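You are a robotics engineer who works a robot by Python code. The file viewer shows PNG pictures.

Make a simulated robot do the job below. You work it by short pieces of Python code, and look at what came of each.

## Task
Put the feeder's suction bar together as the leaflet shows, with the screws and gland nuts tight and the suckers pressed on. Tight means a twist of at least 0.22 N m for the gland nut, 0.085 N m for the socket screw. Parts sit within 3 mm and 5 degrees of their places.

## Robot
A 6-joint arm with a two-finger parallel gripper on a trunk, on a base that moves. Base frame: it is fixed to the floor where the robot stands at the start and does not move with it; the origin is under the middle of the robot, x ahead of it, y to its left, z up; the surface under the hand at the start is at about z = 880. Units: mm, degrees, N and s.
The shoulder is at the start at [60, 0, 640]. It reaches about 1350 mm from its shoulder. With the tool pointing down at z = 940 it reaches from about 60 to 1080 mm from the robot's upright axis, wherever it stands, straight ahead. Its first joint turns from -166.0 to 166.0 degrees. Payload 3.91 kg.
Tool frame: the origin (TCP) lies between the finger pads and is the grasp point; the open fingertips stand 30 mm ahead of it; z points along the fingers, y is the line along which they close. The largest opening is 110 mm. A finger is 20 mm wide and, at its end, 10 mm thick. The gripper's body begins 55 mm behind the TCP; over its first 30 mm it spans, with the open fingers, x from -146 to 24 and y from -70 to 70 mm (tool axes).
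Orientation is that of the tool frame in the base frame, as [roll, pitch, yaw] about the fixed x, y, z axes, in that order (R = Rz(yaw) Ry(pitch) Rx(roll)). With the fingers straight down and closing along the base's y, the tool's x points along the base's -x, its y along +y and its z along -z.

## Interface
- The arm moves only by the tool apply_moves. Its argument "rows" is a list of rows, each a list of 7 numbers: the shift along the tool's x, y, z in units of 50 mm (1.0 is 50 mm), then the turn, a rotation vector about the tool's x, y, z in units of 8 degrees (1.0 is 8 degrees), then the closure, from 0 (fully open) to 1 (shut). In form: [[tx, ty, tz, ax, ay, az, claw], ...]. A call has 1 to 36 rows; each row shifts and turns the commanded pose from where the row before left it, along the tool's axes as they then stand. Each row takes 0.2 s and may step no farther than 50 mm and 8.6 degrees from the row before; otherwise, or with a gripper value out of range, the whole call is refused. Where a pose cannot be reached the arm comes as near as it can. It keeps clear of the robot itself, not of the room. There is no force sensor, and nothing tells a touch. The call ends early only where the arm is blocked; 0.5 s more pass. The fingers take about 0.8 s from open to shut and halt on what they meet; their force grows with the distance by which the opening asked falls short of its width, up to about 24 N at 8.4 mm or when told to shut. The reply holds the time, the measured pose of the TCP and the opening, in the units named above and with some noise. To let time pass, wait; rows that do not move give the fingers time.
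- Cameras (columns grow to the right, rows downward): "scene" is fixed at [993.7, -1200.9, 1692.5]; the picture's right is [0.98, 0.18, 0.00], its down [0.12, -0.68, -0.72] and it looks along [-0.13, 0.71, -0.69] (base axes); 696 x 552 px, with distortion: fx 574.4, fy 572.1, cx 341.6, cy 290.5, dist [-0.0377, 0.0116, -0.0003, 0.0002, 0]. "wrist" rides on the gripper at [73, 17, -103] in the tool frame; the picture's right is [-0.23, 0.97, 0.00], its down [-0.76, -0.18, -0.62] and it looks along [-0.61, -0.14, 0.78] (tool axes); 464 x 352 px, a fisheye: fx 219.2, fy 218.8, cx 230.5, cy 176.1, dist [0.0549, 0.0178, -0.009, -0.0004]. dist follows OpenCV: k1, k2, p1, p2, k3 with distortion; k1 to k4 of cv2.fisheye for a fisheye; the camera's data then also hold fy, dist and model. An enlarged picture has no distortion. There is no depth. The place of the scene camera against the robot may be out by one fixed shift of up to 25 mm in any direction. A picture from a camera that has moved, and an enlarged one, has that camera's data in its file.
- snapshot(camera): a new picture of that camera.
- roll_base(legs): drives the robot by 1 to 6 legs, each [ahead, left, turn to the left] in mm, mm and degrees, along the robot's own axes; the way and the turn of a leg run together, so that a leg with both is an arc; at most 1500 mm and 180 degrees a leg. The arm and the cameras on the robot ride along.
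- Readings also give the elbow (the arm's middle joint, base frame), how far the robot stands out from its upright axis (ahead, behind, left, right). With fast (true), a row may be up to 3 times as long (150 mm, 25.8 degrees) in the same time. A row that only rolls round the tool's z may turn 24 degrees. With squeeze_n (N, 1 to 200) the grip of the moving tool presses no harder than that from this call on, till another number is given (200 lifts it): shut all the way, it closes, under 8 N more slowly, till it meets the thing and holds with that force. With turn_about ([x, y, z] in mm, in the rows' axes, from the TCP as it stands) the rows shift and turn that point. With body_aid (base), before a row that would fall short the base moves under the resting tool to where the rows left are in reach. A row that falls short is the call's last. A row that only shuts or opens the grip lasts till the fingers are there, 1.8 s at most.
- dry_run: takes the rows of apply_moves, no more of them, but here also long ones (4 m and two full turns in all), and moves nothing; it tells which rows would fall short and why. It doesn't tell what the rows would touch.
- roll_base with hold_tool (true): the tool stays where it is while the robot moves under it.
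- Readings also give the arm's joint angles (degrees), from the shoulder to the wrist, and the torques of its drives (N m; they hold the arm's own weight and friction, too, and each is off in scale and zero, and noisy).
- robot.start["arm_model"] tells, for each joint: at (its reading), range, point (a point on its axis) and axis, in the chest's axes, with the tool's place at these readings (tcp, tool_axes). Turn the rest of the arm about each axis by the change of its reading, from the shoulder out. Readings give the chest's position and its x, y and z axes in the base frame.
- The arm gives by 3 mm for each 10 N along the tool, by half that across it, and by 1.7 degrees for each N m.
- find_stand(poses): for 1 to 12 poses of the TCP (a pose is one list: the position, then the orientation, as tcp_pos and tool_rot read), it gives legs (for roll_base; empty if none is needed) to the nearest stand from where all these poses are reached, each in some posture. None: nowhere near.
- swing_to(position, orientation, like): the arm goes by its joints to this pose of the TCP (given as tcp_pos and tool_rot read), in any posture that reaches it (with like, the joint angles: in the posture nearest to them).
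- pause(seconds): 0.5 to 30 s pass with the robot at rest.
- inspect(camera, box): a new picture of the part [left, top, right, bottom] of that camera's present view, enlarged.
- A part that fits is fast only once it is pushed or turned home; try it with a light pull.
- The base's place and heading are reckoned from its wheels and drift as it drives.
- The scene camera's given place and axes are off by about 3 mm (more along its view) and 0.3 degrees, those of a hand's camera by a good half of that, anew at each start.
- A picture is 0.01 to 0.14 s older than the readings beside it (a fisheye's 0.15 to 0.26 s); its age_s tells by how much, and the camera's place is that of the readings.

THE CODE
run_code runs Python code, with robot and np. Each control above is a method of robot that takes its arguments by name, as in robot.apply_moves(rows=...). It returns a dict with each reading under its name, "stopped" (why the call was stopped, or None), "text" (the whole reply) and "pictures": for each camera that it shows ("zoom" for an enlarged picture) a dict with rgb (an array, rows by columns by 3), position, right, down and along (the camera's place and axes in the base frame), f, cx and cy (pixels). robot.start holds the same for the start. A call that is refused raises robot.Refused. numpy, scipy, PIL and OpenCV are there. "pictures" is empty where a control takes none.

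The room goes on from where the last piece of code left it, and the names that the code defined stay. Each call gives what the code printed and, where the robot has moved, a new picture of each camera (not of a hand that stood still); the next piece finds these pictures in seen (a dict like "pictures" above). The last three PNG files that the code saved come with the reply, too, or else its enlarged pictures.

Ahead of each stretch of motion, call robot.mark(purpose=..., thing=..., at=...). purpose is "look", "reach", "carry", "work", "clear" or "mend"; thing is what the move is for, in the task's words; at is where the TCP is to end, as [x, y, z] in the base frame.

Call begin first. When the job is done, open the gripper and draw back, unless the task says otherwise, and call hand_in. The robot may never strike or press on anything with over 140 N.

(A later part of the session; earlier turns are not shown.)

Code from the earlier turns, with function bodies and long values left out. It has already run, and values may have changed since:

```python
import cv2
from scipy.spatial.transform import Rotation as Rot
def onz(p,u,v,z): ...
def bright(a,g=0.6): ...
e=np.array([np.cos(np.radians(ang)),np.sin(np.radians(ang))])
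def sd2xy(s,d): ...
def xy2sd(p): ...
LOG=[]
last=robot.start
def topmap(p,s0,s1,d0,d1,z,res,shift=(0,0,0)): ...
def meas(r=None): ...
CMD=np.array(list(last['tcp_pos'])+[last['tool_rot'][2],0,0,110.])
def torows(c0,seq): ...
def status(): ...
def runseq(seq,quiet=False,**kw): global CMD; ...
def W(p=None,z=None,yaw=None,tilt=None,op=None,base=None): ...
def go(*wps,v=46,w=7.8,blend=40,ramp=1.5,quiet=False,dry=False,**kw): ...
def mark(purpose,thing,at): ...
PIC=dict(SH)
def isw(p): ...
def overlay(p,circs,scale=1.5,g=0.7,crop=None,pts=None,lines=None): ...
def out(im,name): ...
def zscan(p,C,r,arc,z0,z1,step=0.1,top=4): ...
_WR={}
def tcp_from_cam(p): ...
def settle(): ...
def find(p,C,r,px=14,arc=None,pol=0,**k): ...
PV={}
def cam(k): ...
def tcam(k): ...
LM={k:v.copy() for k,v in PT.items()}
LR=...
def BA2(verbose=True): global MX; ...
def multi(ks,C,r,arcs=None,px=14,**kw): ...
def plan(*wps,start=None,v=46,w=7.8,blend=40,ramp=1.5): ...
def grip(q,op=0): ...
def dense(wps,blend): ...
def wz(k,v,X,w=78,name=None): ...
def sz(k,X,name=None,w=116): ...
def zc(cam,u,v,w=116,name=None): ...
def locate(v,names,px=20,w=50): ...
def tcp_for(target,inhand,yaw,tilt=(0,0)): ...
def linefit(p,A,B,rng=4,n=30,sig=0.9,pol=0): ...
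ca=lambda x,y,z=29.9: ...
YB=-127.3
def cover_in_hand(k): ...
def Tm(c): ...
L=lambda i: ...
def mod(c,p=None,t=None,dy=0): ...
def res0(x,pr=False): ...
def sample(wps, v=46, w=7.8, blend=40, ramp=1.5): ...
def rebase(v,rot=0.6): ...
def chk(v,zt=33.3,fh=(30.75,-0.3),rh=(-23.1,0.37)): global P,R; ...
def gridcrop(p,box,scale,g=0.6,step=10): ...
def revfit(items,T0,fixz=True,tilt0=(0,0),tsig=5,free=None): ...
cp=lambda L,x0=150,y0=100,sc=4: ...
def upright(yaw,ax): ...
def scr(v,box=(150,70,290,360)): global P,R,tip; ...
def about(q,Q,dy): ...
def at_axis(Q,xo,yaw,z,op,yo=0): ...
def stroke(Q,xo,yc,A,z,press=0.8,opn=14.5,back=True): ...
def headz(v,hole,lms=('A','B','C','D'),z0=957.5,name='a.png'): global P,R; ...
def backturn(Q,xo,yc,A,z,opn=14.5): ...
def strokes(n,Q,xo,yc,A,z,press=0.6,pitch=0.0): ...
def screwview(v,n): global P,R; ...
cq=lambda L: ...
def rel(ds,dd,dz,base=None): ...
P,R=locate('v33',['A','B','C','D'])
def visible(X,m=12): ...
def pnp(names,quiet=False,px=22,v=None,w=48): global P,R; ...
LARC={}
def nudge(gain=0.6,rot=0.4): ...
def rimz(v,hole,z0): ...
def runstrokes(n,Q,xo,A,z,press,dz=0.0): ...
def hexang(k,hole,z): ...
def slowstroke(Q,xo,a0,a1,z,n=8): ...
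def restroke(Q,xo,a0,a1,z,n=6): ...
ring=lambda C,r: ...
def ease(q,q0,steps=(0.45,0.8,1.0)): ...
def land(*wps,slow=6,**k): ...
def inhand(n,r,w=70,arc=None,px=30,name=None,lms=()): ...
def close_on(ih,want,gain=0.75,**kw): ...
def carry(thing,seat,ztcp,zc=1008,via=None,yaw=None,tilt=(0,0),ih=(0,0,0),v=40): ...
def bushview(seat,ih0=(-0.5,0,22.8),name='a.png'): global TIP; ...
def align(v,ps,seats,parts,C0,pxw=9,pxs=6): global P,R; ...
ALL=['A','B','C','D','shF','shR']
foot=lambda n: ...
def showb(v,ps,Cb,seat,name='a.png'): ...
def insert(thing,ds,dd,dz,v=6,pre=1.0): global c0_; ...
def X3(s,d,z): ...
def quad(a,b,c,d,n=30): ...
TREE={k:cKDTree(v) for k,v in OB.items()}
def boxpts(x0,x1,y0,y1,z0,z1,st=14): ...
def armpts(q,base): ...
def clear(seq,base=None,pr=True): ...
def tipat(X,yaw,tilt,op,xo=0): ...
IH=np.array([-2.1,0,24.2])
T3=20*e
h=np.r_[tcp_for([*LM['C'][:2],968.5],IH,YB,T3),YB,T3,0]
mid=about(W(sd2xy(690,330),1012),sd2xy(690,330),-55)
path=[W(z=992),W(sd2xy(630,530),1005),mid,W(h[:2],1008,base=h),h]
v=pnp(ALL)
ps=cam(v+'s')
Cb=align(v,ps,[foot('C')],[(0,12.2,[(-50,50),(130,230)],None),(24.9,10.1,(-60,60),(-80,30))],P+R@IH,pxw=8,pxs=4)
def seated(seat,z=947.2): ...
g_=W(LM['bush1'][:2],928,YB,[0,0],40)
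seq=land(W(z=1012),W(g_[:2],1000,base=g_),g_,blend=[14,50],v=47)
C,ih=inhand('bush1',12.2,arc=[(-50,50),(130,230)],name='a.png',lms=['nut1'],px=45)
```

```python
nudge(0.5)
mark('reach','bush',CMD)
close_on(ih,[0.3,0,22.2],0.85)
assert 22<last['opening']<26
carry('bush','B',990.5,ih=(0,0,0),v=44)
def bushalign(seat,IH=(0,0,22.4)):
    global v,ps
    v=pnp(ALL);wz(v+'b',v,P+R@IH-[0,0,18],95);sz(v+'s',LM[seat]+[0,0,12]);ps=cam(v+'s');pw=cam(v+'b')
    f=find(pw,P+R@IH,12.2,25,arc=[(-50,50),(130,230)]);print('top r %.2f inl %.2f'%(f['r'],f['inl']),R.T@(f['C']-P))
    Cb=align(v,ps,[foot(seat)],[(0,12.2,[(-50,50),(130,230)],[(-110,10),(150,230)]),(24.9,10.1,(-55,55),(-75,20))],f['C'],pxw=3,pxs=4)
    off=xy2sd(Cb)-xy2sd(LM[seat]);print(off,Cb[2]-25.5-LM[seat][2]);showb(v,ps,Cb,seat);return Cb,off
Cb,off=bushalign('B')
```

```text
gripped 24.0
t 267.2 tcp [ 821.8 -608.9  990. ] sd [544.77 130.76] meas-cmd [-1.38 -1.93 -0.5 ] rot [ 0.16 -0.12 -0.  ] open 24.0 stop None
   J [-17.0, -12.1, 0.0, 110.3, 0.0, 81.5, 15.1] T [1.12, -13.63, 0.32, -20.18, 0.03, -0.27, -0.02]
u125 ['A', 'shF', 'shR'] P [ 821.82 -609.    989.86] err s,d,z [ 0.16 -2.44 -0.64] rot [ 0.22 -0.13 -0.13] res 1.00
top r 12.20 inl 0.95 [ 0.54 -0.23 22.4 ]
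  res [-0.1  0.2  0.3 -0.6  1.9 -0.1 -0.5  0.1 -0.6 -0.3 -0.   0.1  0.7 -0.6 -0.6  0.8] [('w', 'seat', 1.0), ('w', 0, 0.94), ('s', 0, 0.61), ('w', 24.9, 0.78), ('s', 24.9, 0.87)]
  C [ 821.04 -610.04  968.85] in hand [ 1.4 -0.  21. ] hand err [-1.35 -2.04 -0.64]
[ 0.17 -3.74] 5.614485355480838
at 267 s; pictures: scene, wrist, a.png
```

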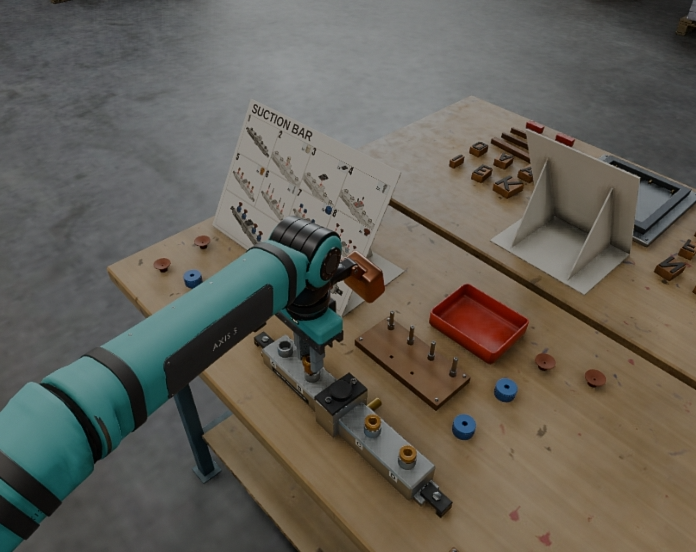

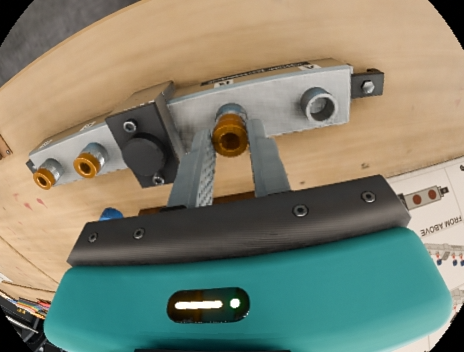

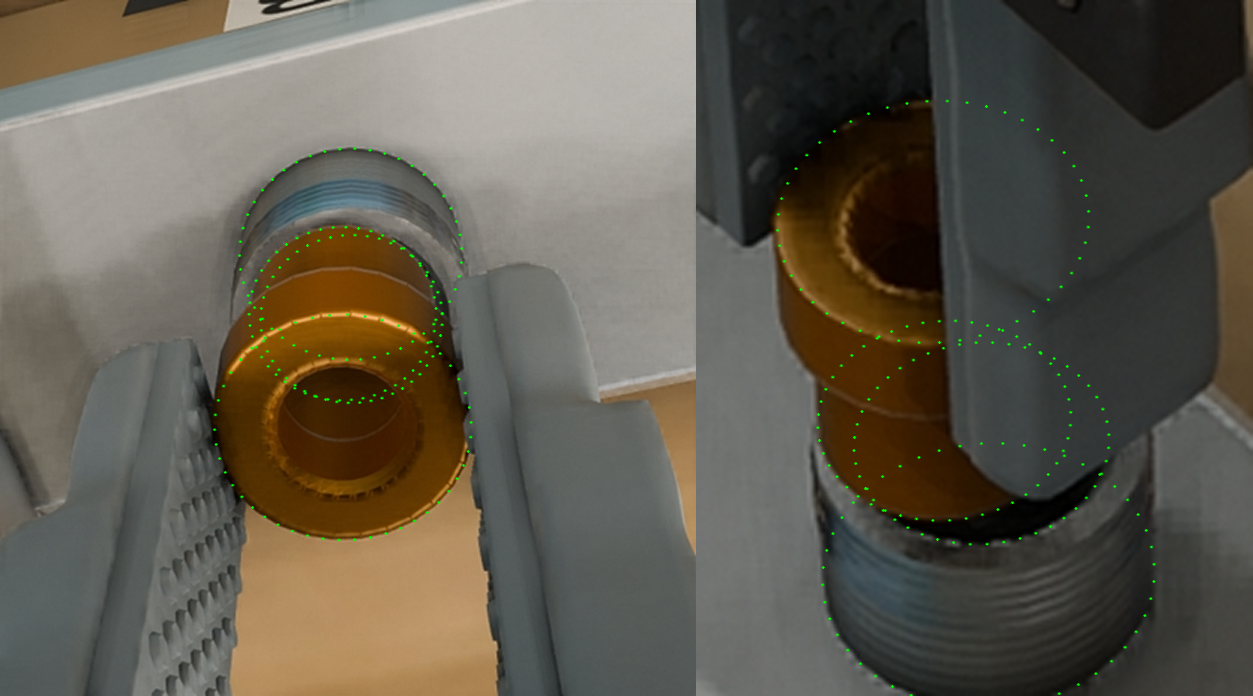

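```python
CMD[:3]=P
insert('bush',-0.15,3.35,Cb[2]-947.3+2.8,pre=1.5)
seated('B')
```

```text
t 269.4 tcp [ 823.  -604.9  968.9] sd [543.29 134.66] meas-cmd [-0.76  1.37  3.39] rot [ 0.1 -0.2 -0. ] open 24.0 stop None
   J [-17.0, -11.5, 0.0, 112.1, 0.0, 79.1, 15.0] T [1.94, -11.17, 0.42, -16.76, -0.2, -0.44, -0.03]
u126 ['A', 'shF', 'shR'] P [ 823.68 -605.23  968.45] err s,d,z [-0.69  0.77  2.95] rot [ 0.22 -0.23 -0.16] res 1.01
top [(947.1, 54.2), (950.8, 5.2), (953.5, 6.1)]
at 269 s; pictures: scene, wrist, a.png
```

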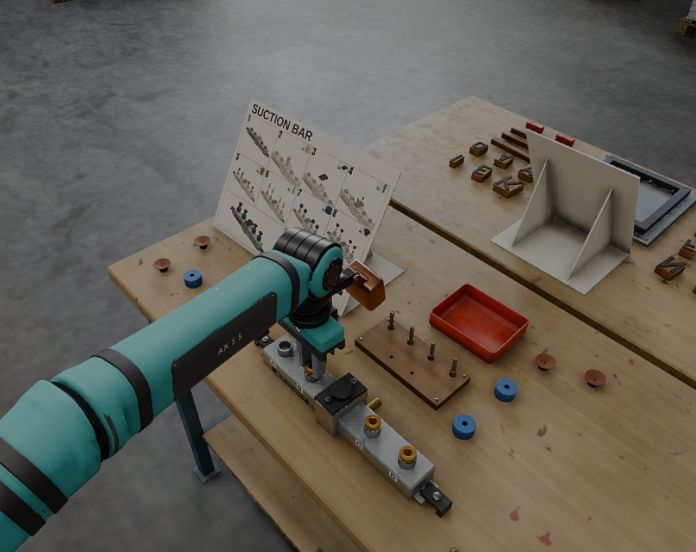

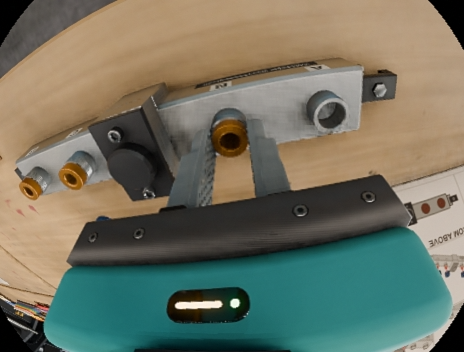

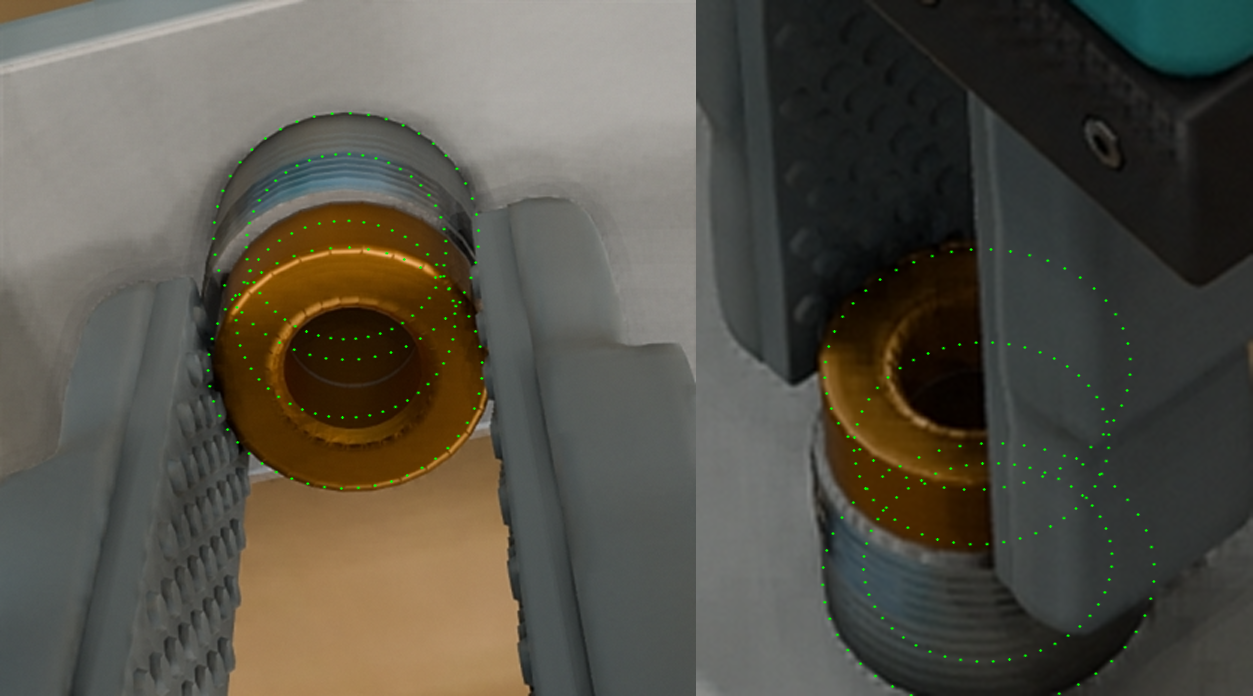

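```python
TW=np.zeros(3)   # reckoned frame -> my world frame: turn about the pivot, then shift
PIV=np.array([600.,-500.])
def w_p(p):
    c,s=np.cos(np.radians(TW[2])),np.sin(np.radians(TW[2]));q=np.array(p,float).copy();d=q[:2]-PIV;q[:2]=PIV+[c*d[0]-s*d[1],s*d[0]+c*d[1]]+TW[:2];return q
def w_v(v): return Rot.from_euler('z',TW[2],degrees=True).apply(v)
def fixpic(p):
    if isw(p):
        p=dict(p);p['position']=w_p(p['position'])
        for k in('right','down','along'): p[k]=w_v(p[k])
    return p
def rec(r):
    global last
    r=dict(r);r['raw']=(r['tcp_pos'],r['tool_rot']);r['tcp_pos']=list(w_p(r['tcp_pos']));r['tool_rot']=[r['tool_rot'][0],r['tool_rot'][1],r['tool_rot'][2]+TW[2]]
    last=r;LOG.append({k:v for k,v in r.items() if k not in('pictures','text')});return r
_zc=zc
def zc(cam,u,v,w=116,name=None): return fixpic(_zc(cam,u,v,w,name))
def WR():
    if _WR.get('t')!=(last['t'],tuple(TW)):
        _WR['t']=(last['t'],tuple(TW));_WR['p']=fixpic(robot.snapshot(camera='wrist')['pictures']['wrist'])
    return _WR['p']
def base_w():
    b=last['robot x, y, heading'];return np.r_[w_p([b[0],b[1],0])[:2],b[2]+TW[2]]
def after_drive():
    P1,R1=meas();P2,R2=tcp_from_cam(WR());CMD[:3]=(P1+P2)/2
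    y=np.mean([last['tool_rot'][2]]);CMD[3]+=((y-CMD[3]+180)%360-180)
    b=base_w();print('base',xy2sd(b),b[2],'tcp',xy2sd(CMD),CMD);return b
LB=np.r_[sd2xy(-405,470),-37.5]
YL=YB-90
for nm,X,zt in [('nut4',LM['nut4'],920),('bush4',LM['bush4'],928),('stage',X3(270,80,0),920)]:
    print(nm);clear([np.r_[X[:2],zt,YL,0,0,55]],LB)
CMD[:3]+=[-0.2,0.5,1.0]
mark('clear','bush',W(z=1230))
runseq(grip(W(z=CMD[2]+1.5),38),quiet=True)
go(W(z=1230,op=56),v=48)
b=base_w();dv=sd2xy(-4,-388)-b[:2];hm=np.radians(b[2]+1.0);c,s=np.cos(hm),np.sin(hm)
legs=[[float(c*dv[0]+s*dv[1]),float(-s*dv[0]+c*dv[1]),2.0],[0,403*np.pi/2,-90],[0,455,0]];print(legs)
mark('reach','gland nut',np.r_[sd2xy(120,592),1230])
r=rec(robot.roll_base(legs=legs));print(r['text'])
BASE=after_drive()
```

```text
nut4
1 rows {('fingers', 'bench'): (10, 0)}
bush4
1 rows {('fingers', 'bench'): (18, 0)}
stage
1 rows {('fingers', 'bench'): (11, 0)}
t 272.3 tcp [ 824.2 -605.7 1230.7] sd [544.73 134.76] meas-cmd [0.64 0.07 0.7 ] rot [-0.  -0.  -0.1] open 56.1 stop None
   J [-17.0, -8.0, 0.0, 81.0, 0.0, 106.8, 15.0] T [1.58, -16.17, 0.21, -18.44, 0.05, -0.27, -0.03]
[[-12.953363086706872, 670.2210976723875, 2.0], [0, 633.0309196983433, -90], [0, 455, 0]]
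t: 282.1
tcp_pos: [731.1, 70.5, 1230.9]
tool_rot: [-179.9, 0.0, 146.3]
opening: 56.1
joint angles: [-17.0, -8.0, 0.0, 81.0, -0.1, 106.9, 15.0]
joint torques: [0.73, -15.12, 0.16, -18.26, -0.02, -0.46, -0.04]
elbow: [247.5, 235.7, 1232.1]
robot x, y, heading: [234.5, 256.1, -35.3]
stands out: [664.0, 305.0, 305.0, 305.0]
chest position: [283.6, 223.6, 638.9]
chest axes: [[0.8126, -0.5828, -0.0021], [0.5828, 0.8127, -0.0001], [0.0018, -0.0012, 1.0]]
cut short: leg 2
base [-447.74  459.48] -35.3 tcp [ 60.12 614.96] [ 732.06   70.28 1231.24 -213.7     0.      0.     56.  ]
at 282 s; pictures: scene, wrist
```

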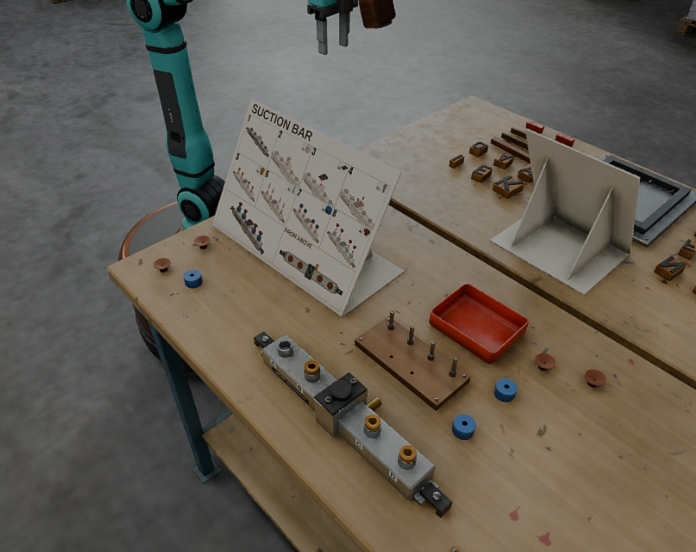

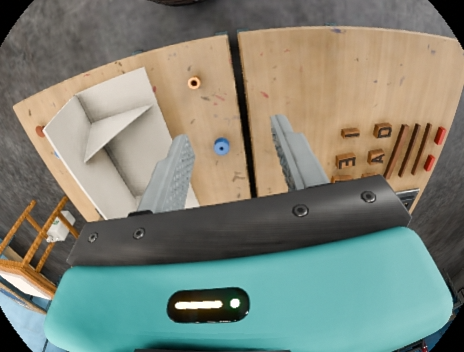

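```python
print({k:v for k,v in last.items() if k not in('pictures','text')})
v=pnp([]);wz(v+'n',v,LM['nut4'],70);wz(v+'b',v,LM['bush4'],70)
f1=find(cam(v+'n'),LM['nut4'],17.77,90);f2=find(cam(v+'b'),LM['bush4'],12.2,90,arc=[(-50,50),(130,230)])
print(xy2sd(f1['C']),f1['r'],f1['inl'],xy2sd(LM['nut4']));print(xy2sd(f2['C']),f2['r'],f2['inl'],xy2sd(LM['bush4']))
PIC[v+'all']=WR();PV[v+'all']=v
m=topmap(cam(v+'all'),-100,600,-50,750,880.5,1.0).copy()
for s,d in [(-4,15),(-4,625),(34,258),(432,481)]: cv2.drawMarker(m,(s+100,750-d),(255,0,0),0,14)
out(m,'a.png');out(np.hstack([overlay(cam(v+'n'),[(f1['C'],f1['r'])],1),overlay(cam(v+'b'),[(f2['C'],f2['r'])],1)]),'b.png')
```

```text
{'stopped': None, 't': 282.1, 'tcp_pos': [np.float64(731.1), np.float64(70.5), np.float64(1230.9)], 'tool_rot': [-179.9, 0.0, np.float64(146.3)], 'opening': 56.1, 'joint angles': [-17.0, -8.0, 0.0, 81.0, -0.1, 106.9, 15.0], 'joint torques': [0.73, -15.12, 0.16, -18.26, -0.02, -0.46, -0.04], 'elbow': [247.5, 235.7, 1232.1], 'robot x, y, heading': [234.5, 256.1, -35.3], 'stands out': [664.0, 305.0, 305.0, 305.0], 'chest position': [283.6, 223.6, 638.9], 'chest axes': [[0.8126, -0.5828, -0.0021], [0.5828, 0.8127, -0.0001], [0.0018, -0.0012, 1.0]], 'cut short': 'leg 2', 'raw': ([731.1, 70.5, 1230.9], [-179.9, 0.0, 146.3])}
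u127 [] P [ 732.06   70.28 1231.24] err s,d,z [0. 0. 0.] rot [-0.07  0.01 -0.  ] res 0.00
[246.87 562.77] 17.830282336410388 0.9833333333333333 [228.96 582.34]
[ 84.84 537.32] 12.294412916104088 1.0 [ 68.58 552.26]
at 282 s; pictures: a.png, b.png
```

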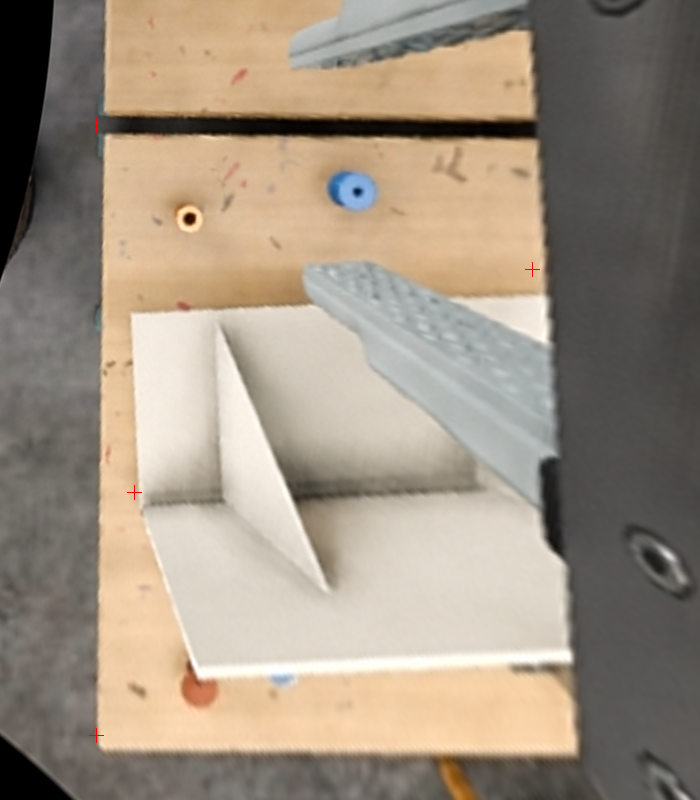

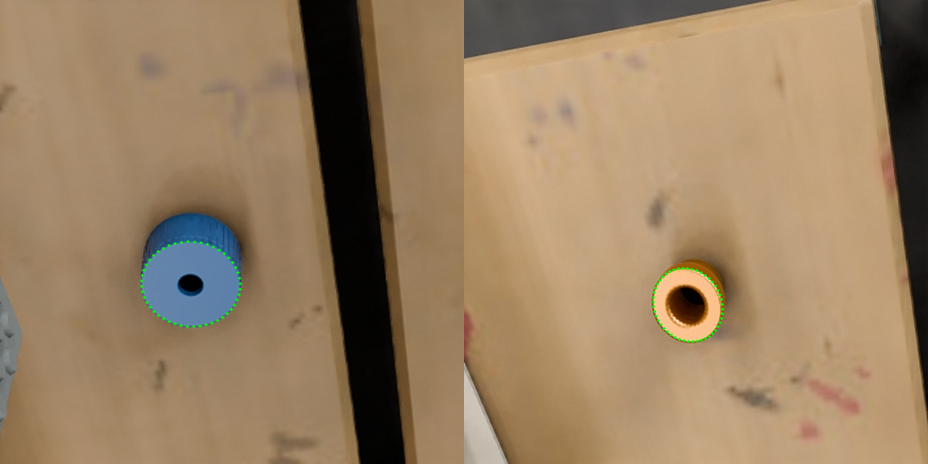

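```python
TW[2]=0.7;TW[:2]=sd2xy(232.5,579.5)-w_p(f1['C'])[:2]
LM['nut4']=w_p(f1['C']);LM['bush4']=w_p(f2['C']);CMD[:3]=w_p(CMD[:3]);CMD[3]+=0.7
last['tcp_pos']=list(w_p(last['raw'][0]));last['tool_rot'][2]+=0.7
BASE=base_w();print(xy2sd(BASE),xy2sd(LM['bush4']),CMD)
YL=-215
g_=W(LM['nut4'][:2],919.5,YL,[0,0],56)
seq=land(W(g_[:2],1040,YL,[0,0]),g_,blend=70,v=46);clear(seq)
mark('reach','gland nut',g_)
runseq(seq,quiet=True);settle();status()
C,ih=inhand('nut4',17.8,w=90,px=45,name='a.png')
STG=X3(270,80,0)
t=W(STG[:2],919.5,op=0)
path=[W(z=1245,op=0),W(sd2xy(250,300),1245,op=0),W(STG[:2],1050,op=0),t]
seq=land(*path,blend=[90,110,60],v=47);clear(seq);print(robot.dry_run(rows=torows(CMD,seq))['text'])
print(min(TREE['leaf'].query(q[:3]-[0,0,39])[0] for q in seq))
```

```text
[-460.8   467.73] [ 70.79 552.07] [ 728.96   90.86 1231.24 -213.      0.      0.     56.  ]
12 rows {('fingers', 'bench'): (10, 11)}
t 285.3 tcp [848.06 -61.27 920.2 ] sd [232.23 581.21] meas-cmd [0.83 1.52 0.7 ] rot [-0.06 -0.08  0.1 ] open 56.1 stop None
   J [-7.2, 5.3, 0.0, 99.9, 0.0, 74.4, 7.3] T [1.2, -30.99, 0.22, -19.88, 0.06, -0.37, -0.02]
u128 [] P [848.57 -61.37 919.64] err s,d,z [0.2  1.94 0.14] rot [-0.05 -0.19  0.1 ] res 0.00
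nut4 r 17.76 inl 0.71 vs map [2.19 1.97 0.  ] in hand [-0.32  0.92 18.04]
25 rows {('fingers', 'bench'): (10, 24)}
every row is in reach
63.26665812006319
at 285 s; pictures: scene, wrist, a.png
```

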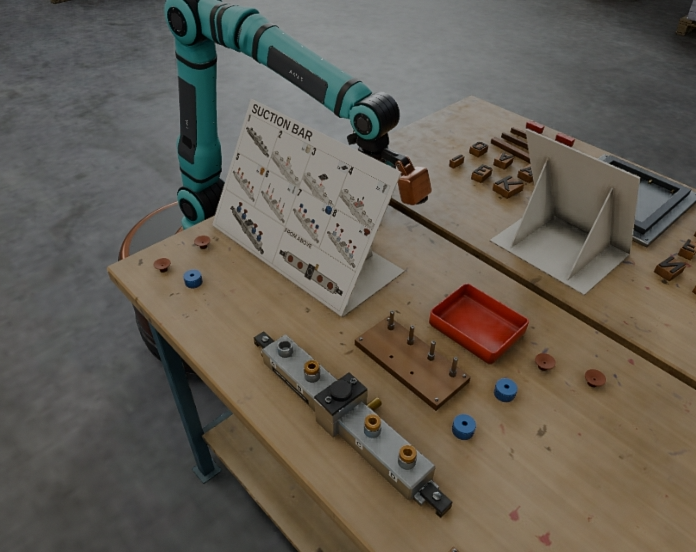

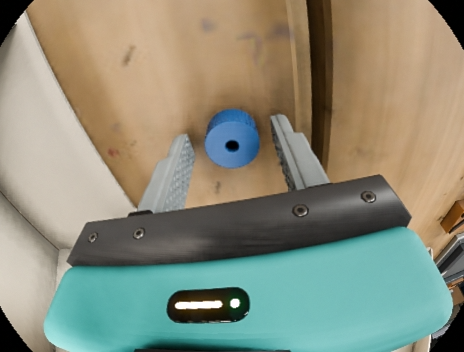

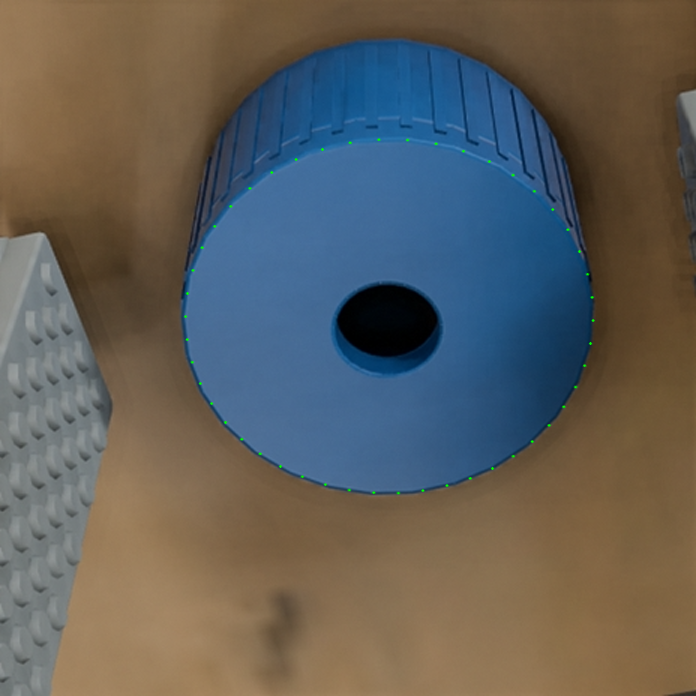

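```python
nudge(0.6)
mark('reach','gland nut',CMD)
runseq(grip(CMD),quiet=True);print(last['opening'])
assert 33<last['opening']<38
t=W(STG[:2],918.6)
mark('carry','gland nut',t)
seq=land(W(z=1245),W(sd2xy(250,300),1245),W(STG[:2],1050),t,blend=[90,110,60],v=47,slow=8);clear(seq)
runseq(seq)
sz('sstg',STG+[0,0,900],'a.png')
```

```text
33.6
25 rows {('fingers', 'bench'): (9, 24)}
t 291.6 tcp [ 569.81 -484.8   919.  ] sd [269.32  75.81] meas-cmd [-3.09 -2.9   0.4 ] rot [0.02 0.07 0.06] open 33.6 stop None
   J [33.0, 18.2, 0.0, 82.9, 0.2, 78.6, -33.0] T [0.85, -42.67, 0.22, -18.83, 0.27, -0.45, 0.02]
at 292 s; pictures: scene, wrist, a.png
```

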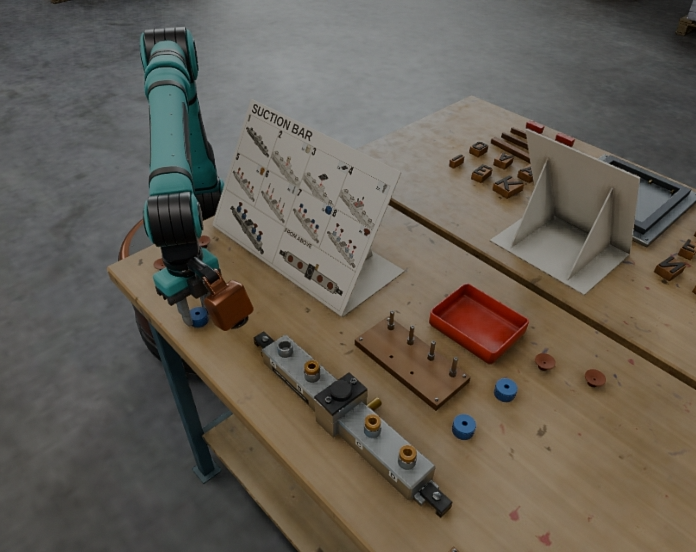

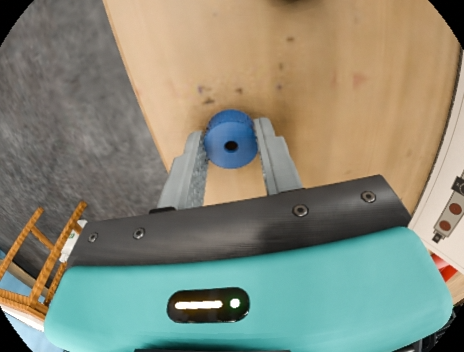

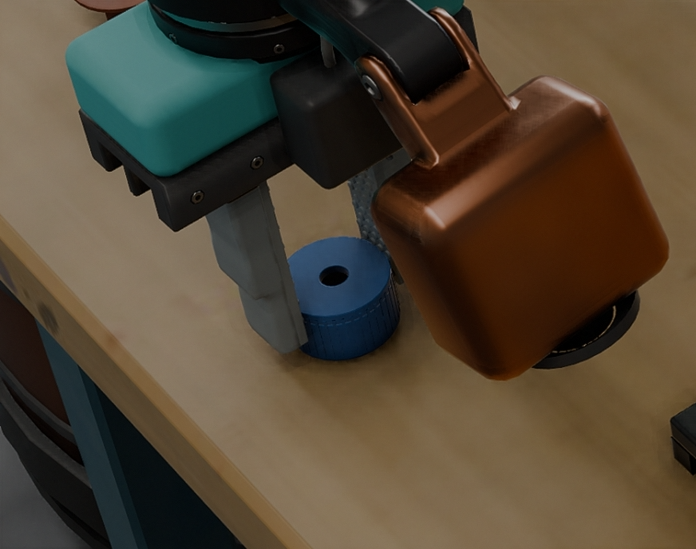

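```python
CMD[:2]+=[-1.5,-1.5]
mark('clear','gland nut',W(z=1000))
runseq(grip(CMD,48),quiet=True)
g_=W(LM['bush4'][:2],928,YL,[0,0],40)
seq=land(W(z=1050),W(sd2xy(170,290),1235),W(g_[:2],1235,op=40),g_,blend=[60,110,90],v=47);clear(seq)
mark('reach','bush',g_)
runseq(seq,quiet=True);settle();status()
C,ih=inhand('bush4',12.2,arc=[(-50,50),(130,230)],name='a.png',px=60)
```

```text
24 rows {('fingers', 'bench'): (18, 23)}
t 299.0 tcp [701.52  14.94 927.9 ] sd [ 69.58 552.46] meas-cmd [-0.72  1.05 -0.1 ] rot [0.06 0.08 0.1 ] open 40.0 stop None
   J [-7.1, -10.5, 0.0, 115.3, 0.0, 75.0, 7.1] T [1.28, -14.94, 0.3, -19.44, 0.02, -0.38, -0.02]
u129 [] P [701.72  14.4  928.18] err s,d,z [-0.73  0.09  0.18] rot [-0.02  0.04  0.07] res 0.00
bush4 r 12.32 inl 0.58 vs map [1.57 2.12 0.  ] in hand [-0.81  2.54 22.88]
at 299 s; pictures: scene, wrist, a.png
```

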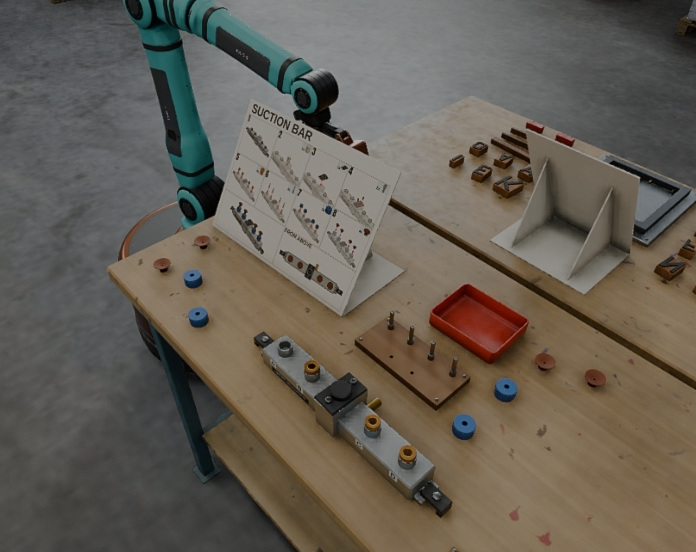

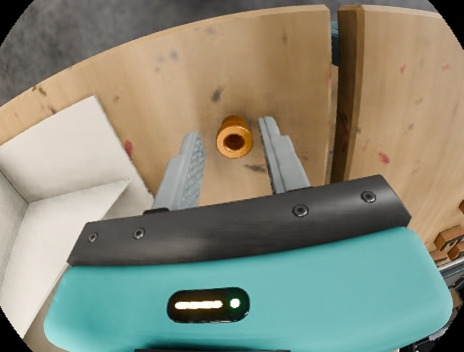

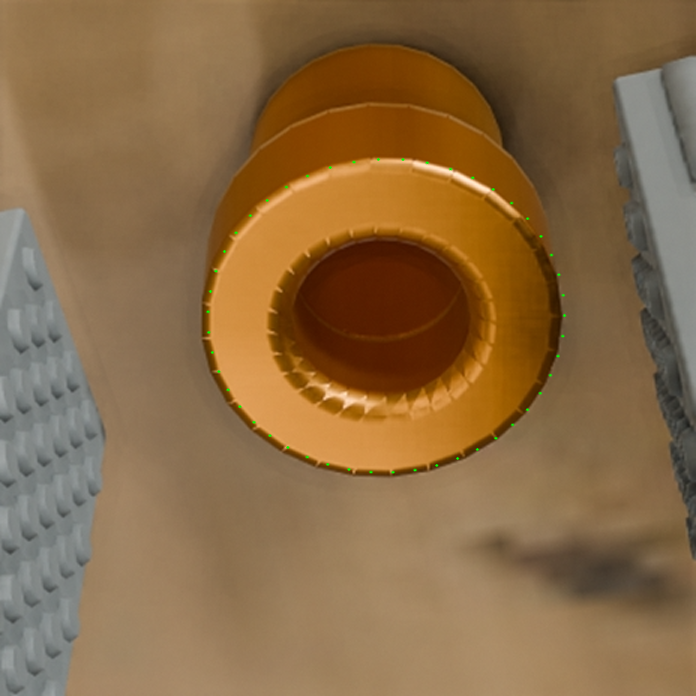

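```python
mark('reach','bush',CMD)
close_on(ih,[0,0,22.4],0.85)
assert 22<last['opening']<26
mark('carry','bush',np.r_[sd2xy(590,135),1245])
go(W(z=1245),v=48,quiet=True)
b=base_w();dv=sd2xy(-414,15)-b[:2];tn=-37.5-b[2];hm=np.radians(b[2]+tn/2);c,s=np.cos(hm),np.sin(hm)
legs=[[float(c*dv[0]+s*dv[1]),float(-s*dv[0]+c*dv[1]),float(tn)],[0,-410*np.pi/2,91],[0,-660,0]];print(legs)
r=rec(robot.roll_base(legs=legs));print(r['text'])
BASE=after_drive()
```

```text
gripped 24.2
[[35.28831213536682, -453.54983968568763, -2.9000000000000057], [0, -644.0264939859076, 91], [0, -660, 0]]
t: 312.4
tcp_pos: [882.8, -637.6, 1247.2]
tool_rot: [-180.0, -0.1, -128.1]
opening: 23.9
joint angles: [-7.6, -6.8, 0.0, 78.0, 0.0, 108.7, 7.6]
joint torques: [0.93, -17.18, 0.33, -18.39, -0.05, -0.3, 0.0]
elbow: [625.4, -1075.6, 1233.6]
robot x, y, heading: [602.0, -1098.2, 51.8]
stands out: [686.0, 305.0, 305.0, 305.0]
chest position: [639.1, -1050.0, 640.1]
chest axes: [[0.6168, 0.7871, -0.0023], [-0.7871, 0.6168, -0.0003], [0.0012, 0.002, 1.0]]
cut short: leg 2
base [ 665.51 -369.29] 52.5 tcp [601.4  166.51] [ 888.48 -615.01 1247.21 -127.4     0.      0.      0.  ]
at 312 s; pictures: scene, wrist
```

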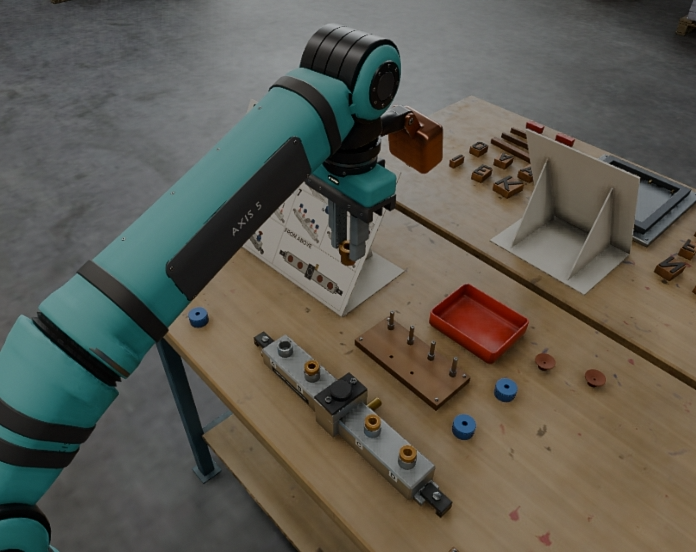

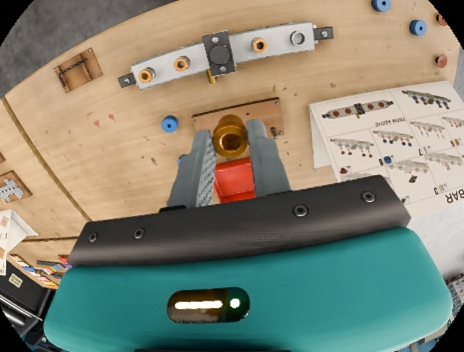

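```python
def refit_TW(src,dst):
    """src: points as seen now (world frame under the present TW), dst: map points"""
    global CMD
    src=np.array(src)[:,:2];dst=np.array(dst)[:,:2];a=src-src.mean(0);b=dst-dst.mean(0)
    th=np.degrees(np.arctan2((a[:,0]*b[:,1]-a[:,1]*b[:,0]).sum(),(a*b).sum()))
    c,s=np.cos(np.radians(th)),np.sin(np.radians(th));M=np.array([[c,-s],[s,c]]);mv=lambda p:dst.mean(0)+M@(np.array(p[:2])-src.mean(0))
    print('turn',th,'shift',dst.mean(0)-src.mean(0),'res',np.round([np.linalg.norm(mv(p)-q) for p,q in zip(src,dst)],2))
    o=mv(w_p([*PIV,0]));TW[2]+=th;TW[:2]=o-PIV
    CMD[:2]=mv(CMD);CMD[3]+=th
    last['tcp_pos']=list(w_p(last['raw'][0]));last['tool_rot']=[last['raw'][1][0],last['raw'][1][1],last['raw'][1][2]+TW[2]]
v=pnp([]);PIC[v+'all']=WR();PV[v+'all']=v;p=cam(v+'all')
nm=[('A',297,38),('nut3',170,124),('nut1',418,27),('shF',216,39),('shR',222,68)]
refit_TW([onz(p,u,w,LM[n][2]) for n,u,w in nm],[LM[n] for n,u,w in nm])
# the staged nut and the suckers, from the scene camera
sz('sn4',X3(270,76,900));f=find(cam('sn4'),X3(269,76,901.6),17.77,25);print('nut4',xy2sd(f['C']),f['r'],f['inl']);LM['nut4']=f['C']
v=pnp([]);src=[];dst=[]
for n in ['A','nut3','nut1','nut4','shF','shR']:
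    wz(v+n,v,LM[n],40);f=find(cam(v+n),LM[n],LR[n][0],20,arc=LARC.get(n));print(n,f['r'],f['inl'],f['C']-LM[n])
    if f['inl']>0.7: src.append(f['C']);dst.append(LM[n])
refit_TW(src,dst);BASE=base_w();print(TW,xy2sd(BASE),BASE)
v=pnp(['A','nut3','nut1','nut4','shF','shR'])
```

```text
u130 [] P [ 888.48 -615.01 1247.21] err s,d,z [0. 0. 0.] rot [-0.08  0.03  0.07] res 0.00
turn 0.04951704648750706 shift [-3.46 -2.99] res [2.41 6.1  7.55 3.58 1.06]
nut4 [269.47  74.82] 17.849319598678143 0.9416666666666667
u131 [] P [ 885.06 -617.95 1247.21] err s,d,z [ 0. -0.  0.] rot [-0.08  0.03  0.07] res 0.00
A 10.229562350288429 0.8583333333333333 [0.27 3.2  0.  ]
nut3 17.947269603926507 0.9333333333333333 [ 0.02  2.46 -0.  ]
nut1 17.879649458922042 0.975 [0.93 2.87 0.  ]
nut4 17.846391111635885 0.925 [0.67 3.35 0.  ]
shF 4.700908057666446 0.7575757575757576 [0.06 3.13 0.  ]
shR 4.80464693970046 0.8636363636363636 [0.03 3.14 0.  ]
turn 0.07769802757390641 shift [-0.33 -3.02] res [0.16 0.25 0.62 0.24 0.25 0.34]
[-0.1  12.55  0.83] [ 667.34 -376.01] [  610.54 -1085.56    52.63]
u132 ['A', 'nut3', 'nut1', 'shF', 'shR'] P [ 884.99 -621.17 1247.44] err s,d,z [ 0.34 -0.16  0.23] rot [-0.04  0.04  0.1 ] res 1.12
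at 312 s; pictures: 617_zoom.png, 618_zoom.png, 619_zoom.png
```

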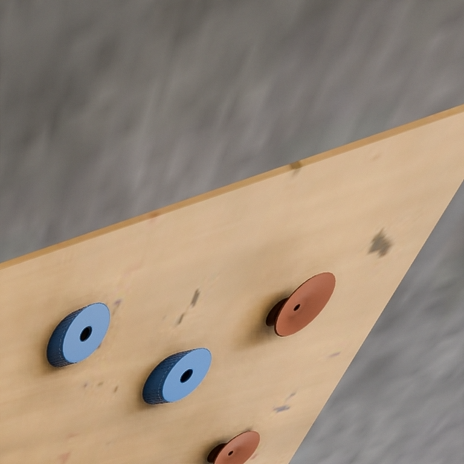

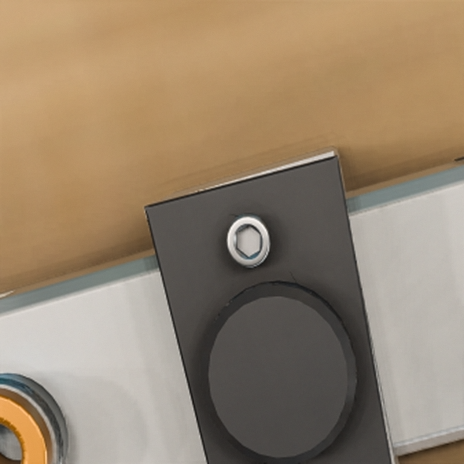

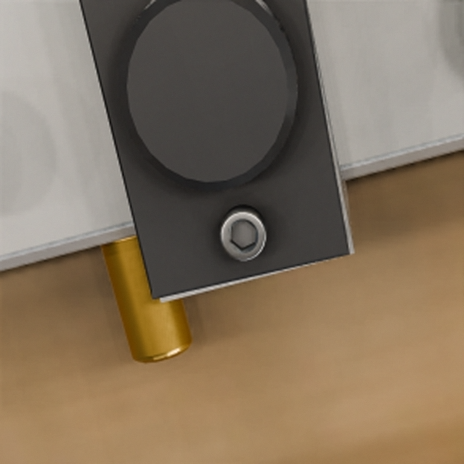

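```python
for k in 'ABCD': LM['f'+k]=np.r_[LM[k][:2],920.6];LR['f'+k]=(13.45,0);LARC['f'+k]=(-70,70)
ALL=['fA','fB','fC','fD','shF','shR']
nudge(0.7)
h=W(LM['A'][:2],990.5,YB,[0,0]);mark('carry','bush',h)
seq=land(W(h[:2],1060,YB,[0,0]),h,blend=50,v=46,slow=5);clear(seq)
runseq(seq,quiet=True);settle();status()
Cb,off=bushalign('A')
```

```text
10 rows {('fingers', 'bar'): (20, 9)}
t 315.2 tcp [ 764.09 -561.88  989.8 ] sd [470.37 132.93] meas-cmd [-0.92  1.04 -0.7 ] rot [-0.02  0.14  0.03] open 23.9 stop None
   J [-23.4, -10.1, 0.0, 108.5, 0.0, 81.6, 23.3] T [1.55, -15.9, 0.23, -19.96, -0.02, -0.35, -0.02]
u133 ['fA', 'fB', 'fD', 'shF', 'shR'] P [ 763.35 -561.96  990.61] err s,d,z [-1.91 -0.24  0.11] rot [-0.01 -0.11  0.1 ] res 2.80
top r 12.09 inl 0.92 [-0.11 -0.04 22.4 ]
  res [ 0.1 -0.5  0.5 -0.5  0.  -0.1 -0.6  0.5  0.  -0.1  0.3 -0.3 -0.3  0.5  0.   0.7  2.  -0.4 -2.1  0.2] [('w', 'seat', 0.98), ('w', 0, 0.56), ('s', 0, 0.65), ('w', 24.9, 0.86), ('s', 24.9, 0.81)]
  C [ 763.33 -562.3   968.39] in hand [ 0.33 -0.15 22.19] hand err [-1.65  0.98  0.08]
[-1.72 -0.54] 5.142732530190301
at 315 s; pictures: scene, wrist, a.png
```

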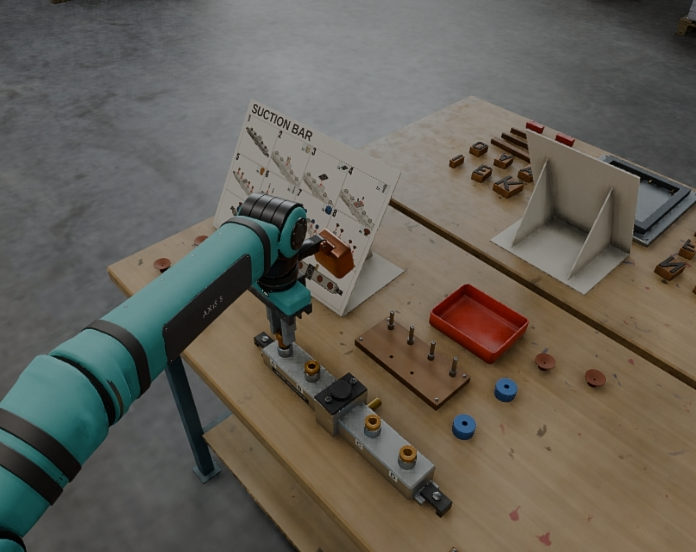

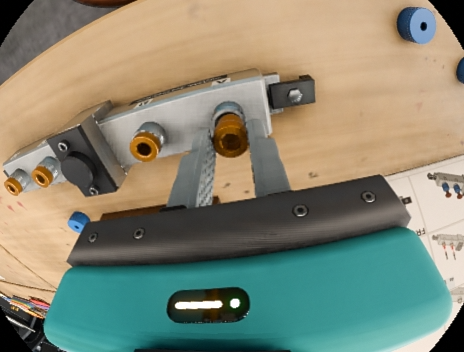

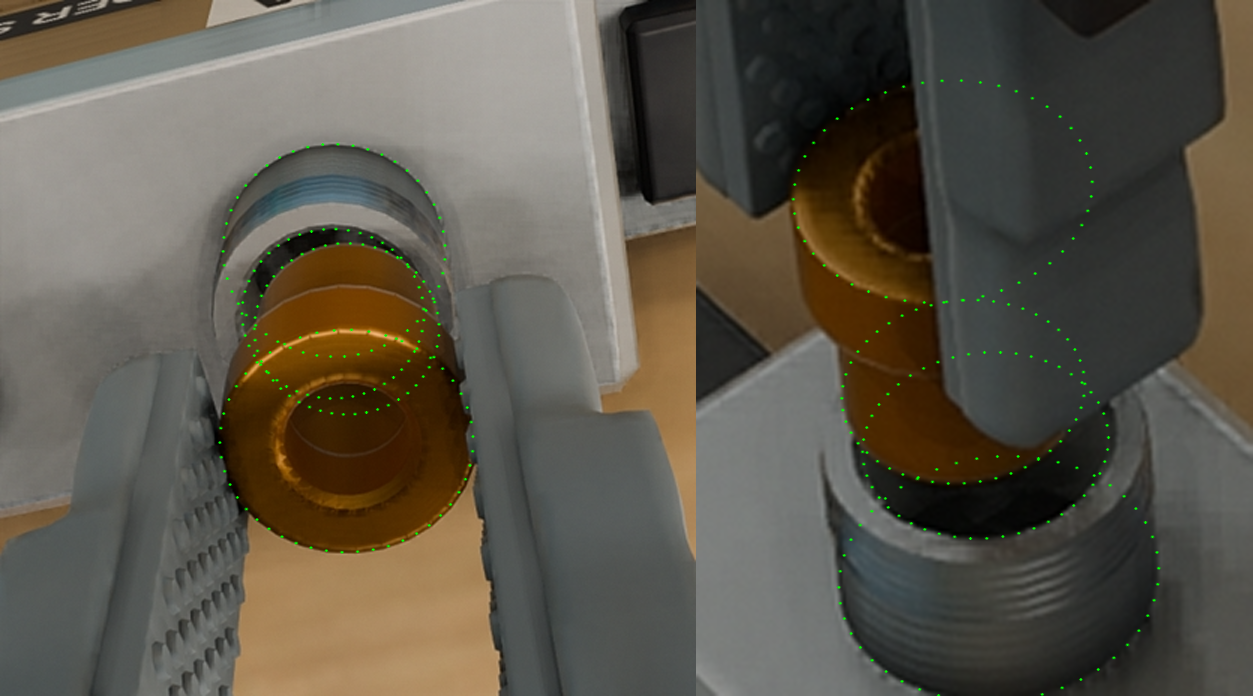

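```python
CMD[:3]=P
insert('bush',1.5,0.4,Cb[2]-947.3+2.8,pre=1.2)
seated('A')
out(cv2.resize(bright(zc('scene',276,190,50)['rgb'],0.7),None,fx=1.3,fy=1.3,interpolation=cv2.INTER_CUBIC),'b.png')
p=cam('s_plateL');f=find(p,LM['st1']-[0,0,1],3.9,5,arc=(90,270));print(f['C'],f['r'])
print('collar',zscan(p,LM['st1'],6,(-40,40),890,915))
out(gridcrop(PIC['w4plate'],(80,250,464,450),2.5,0.9,20),'c.png')
```

```text
t 317.3 tcp [ 765.29 -561.97  970.5 ] sd [471.38 133.59] meas-cmd [0.5  0.57 3.81] rot [0.06 0.08 0.03] open 23.9 stop None
   J [-23.1, -9.9, 0.0, 110.5, 0.0, 79.3, 23.1] T [2.23, -10.76, 0.28, -15.2, -0.23, -0.49, -0.06]
u134 ['fA', 'fB', 'fD', 'shF', 'shR'] P [ 765.49 -562.67  969.39] err s,d,z [0.64 0.32 2.7 ] rot [ 0.05 -0.12  0.13] res 1.58
top [(946.6, 67.1), (947.9, 110.8), (953.3, 6.7)]
[ 938.81 -450.23  938.7 ] 3.9746211205707778
collar [(895.5, 81.0), (907.4, 48.7), (909.7, 13.0), (911.2, 12.1)]
at 317 s; pictures: scene, wrist, a.png, b.png, c.png
```

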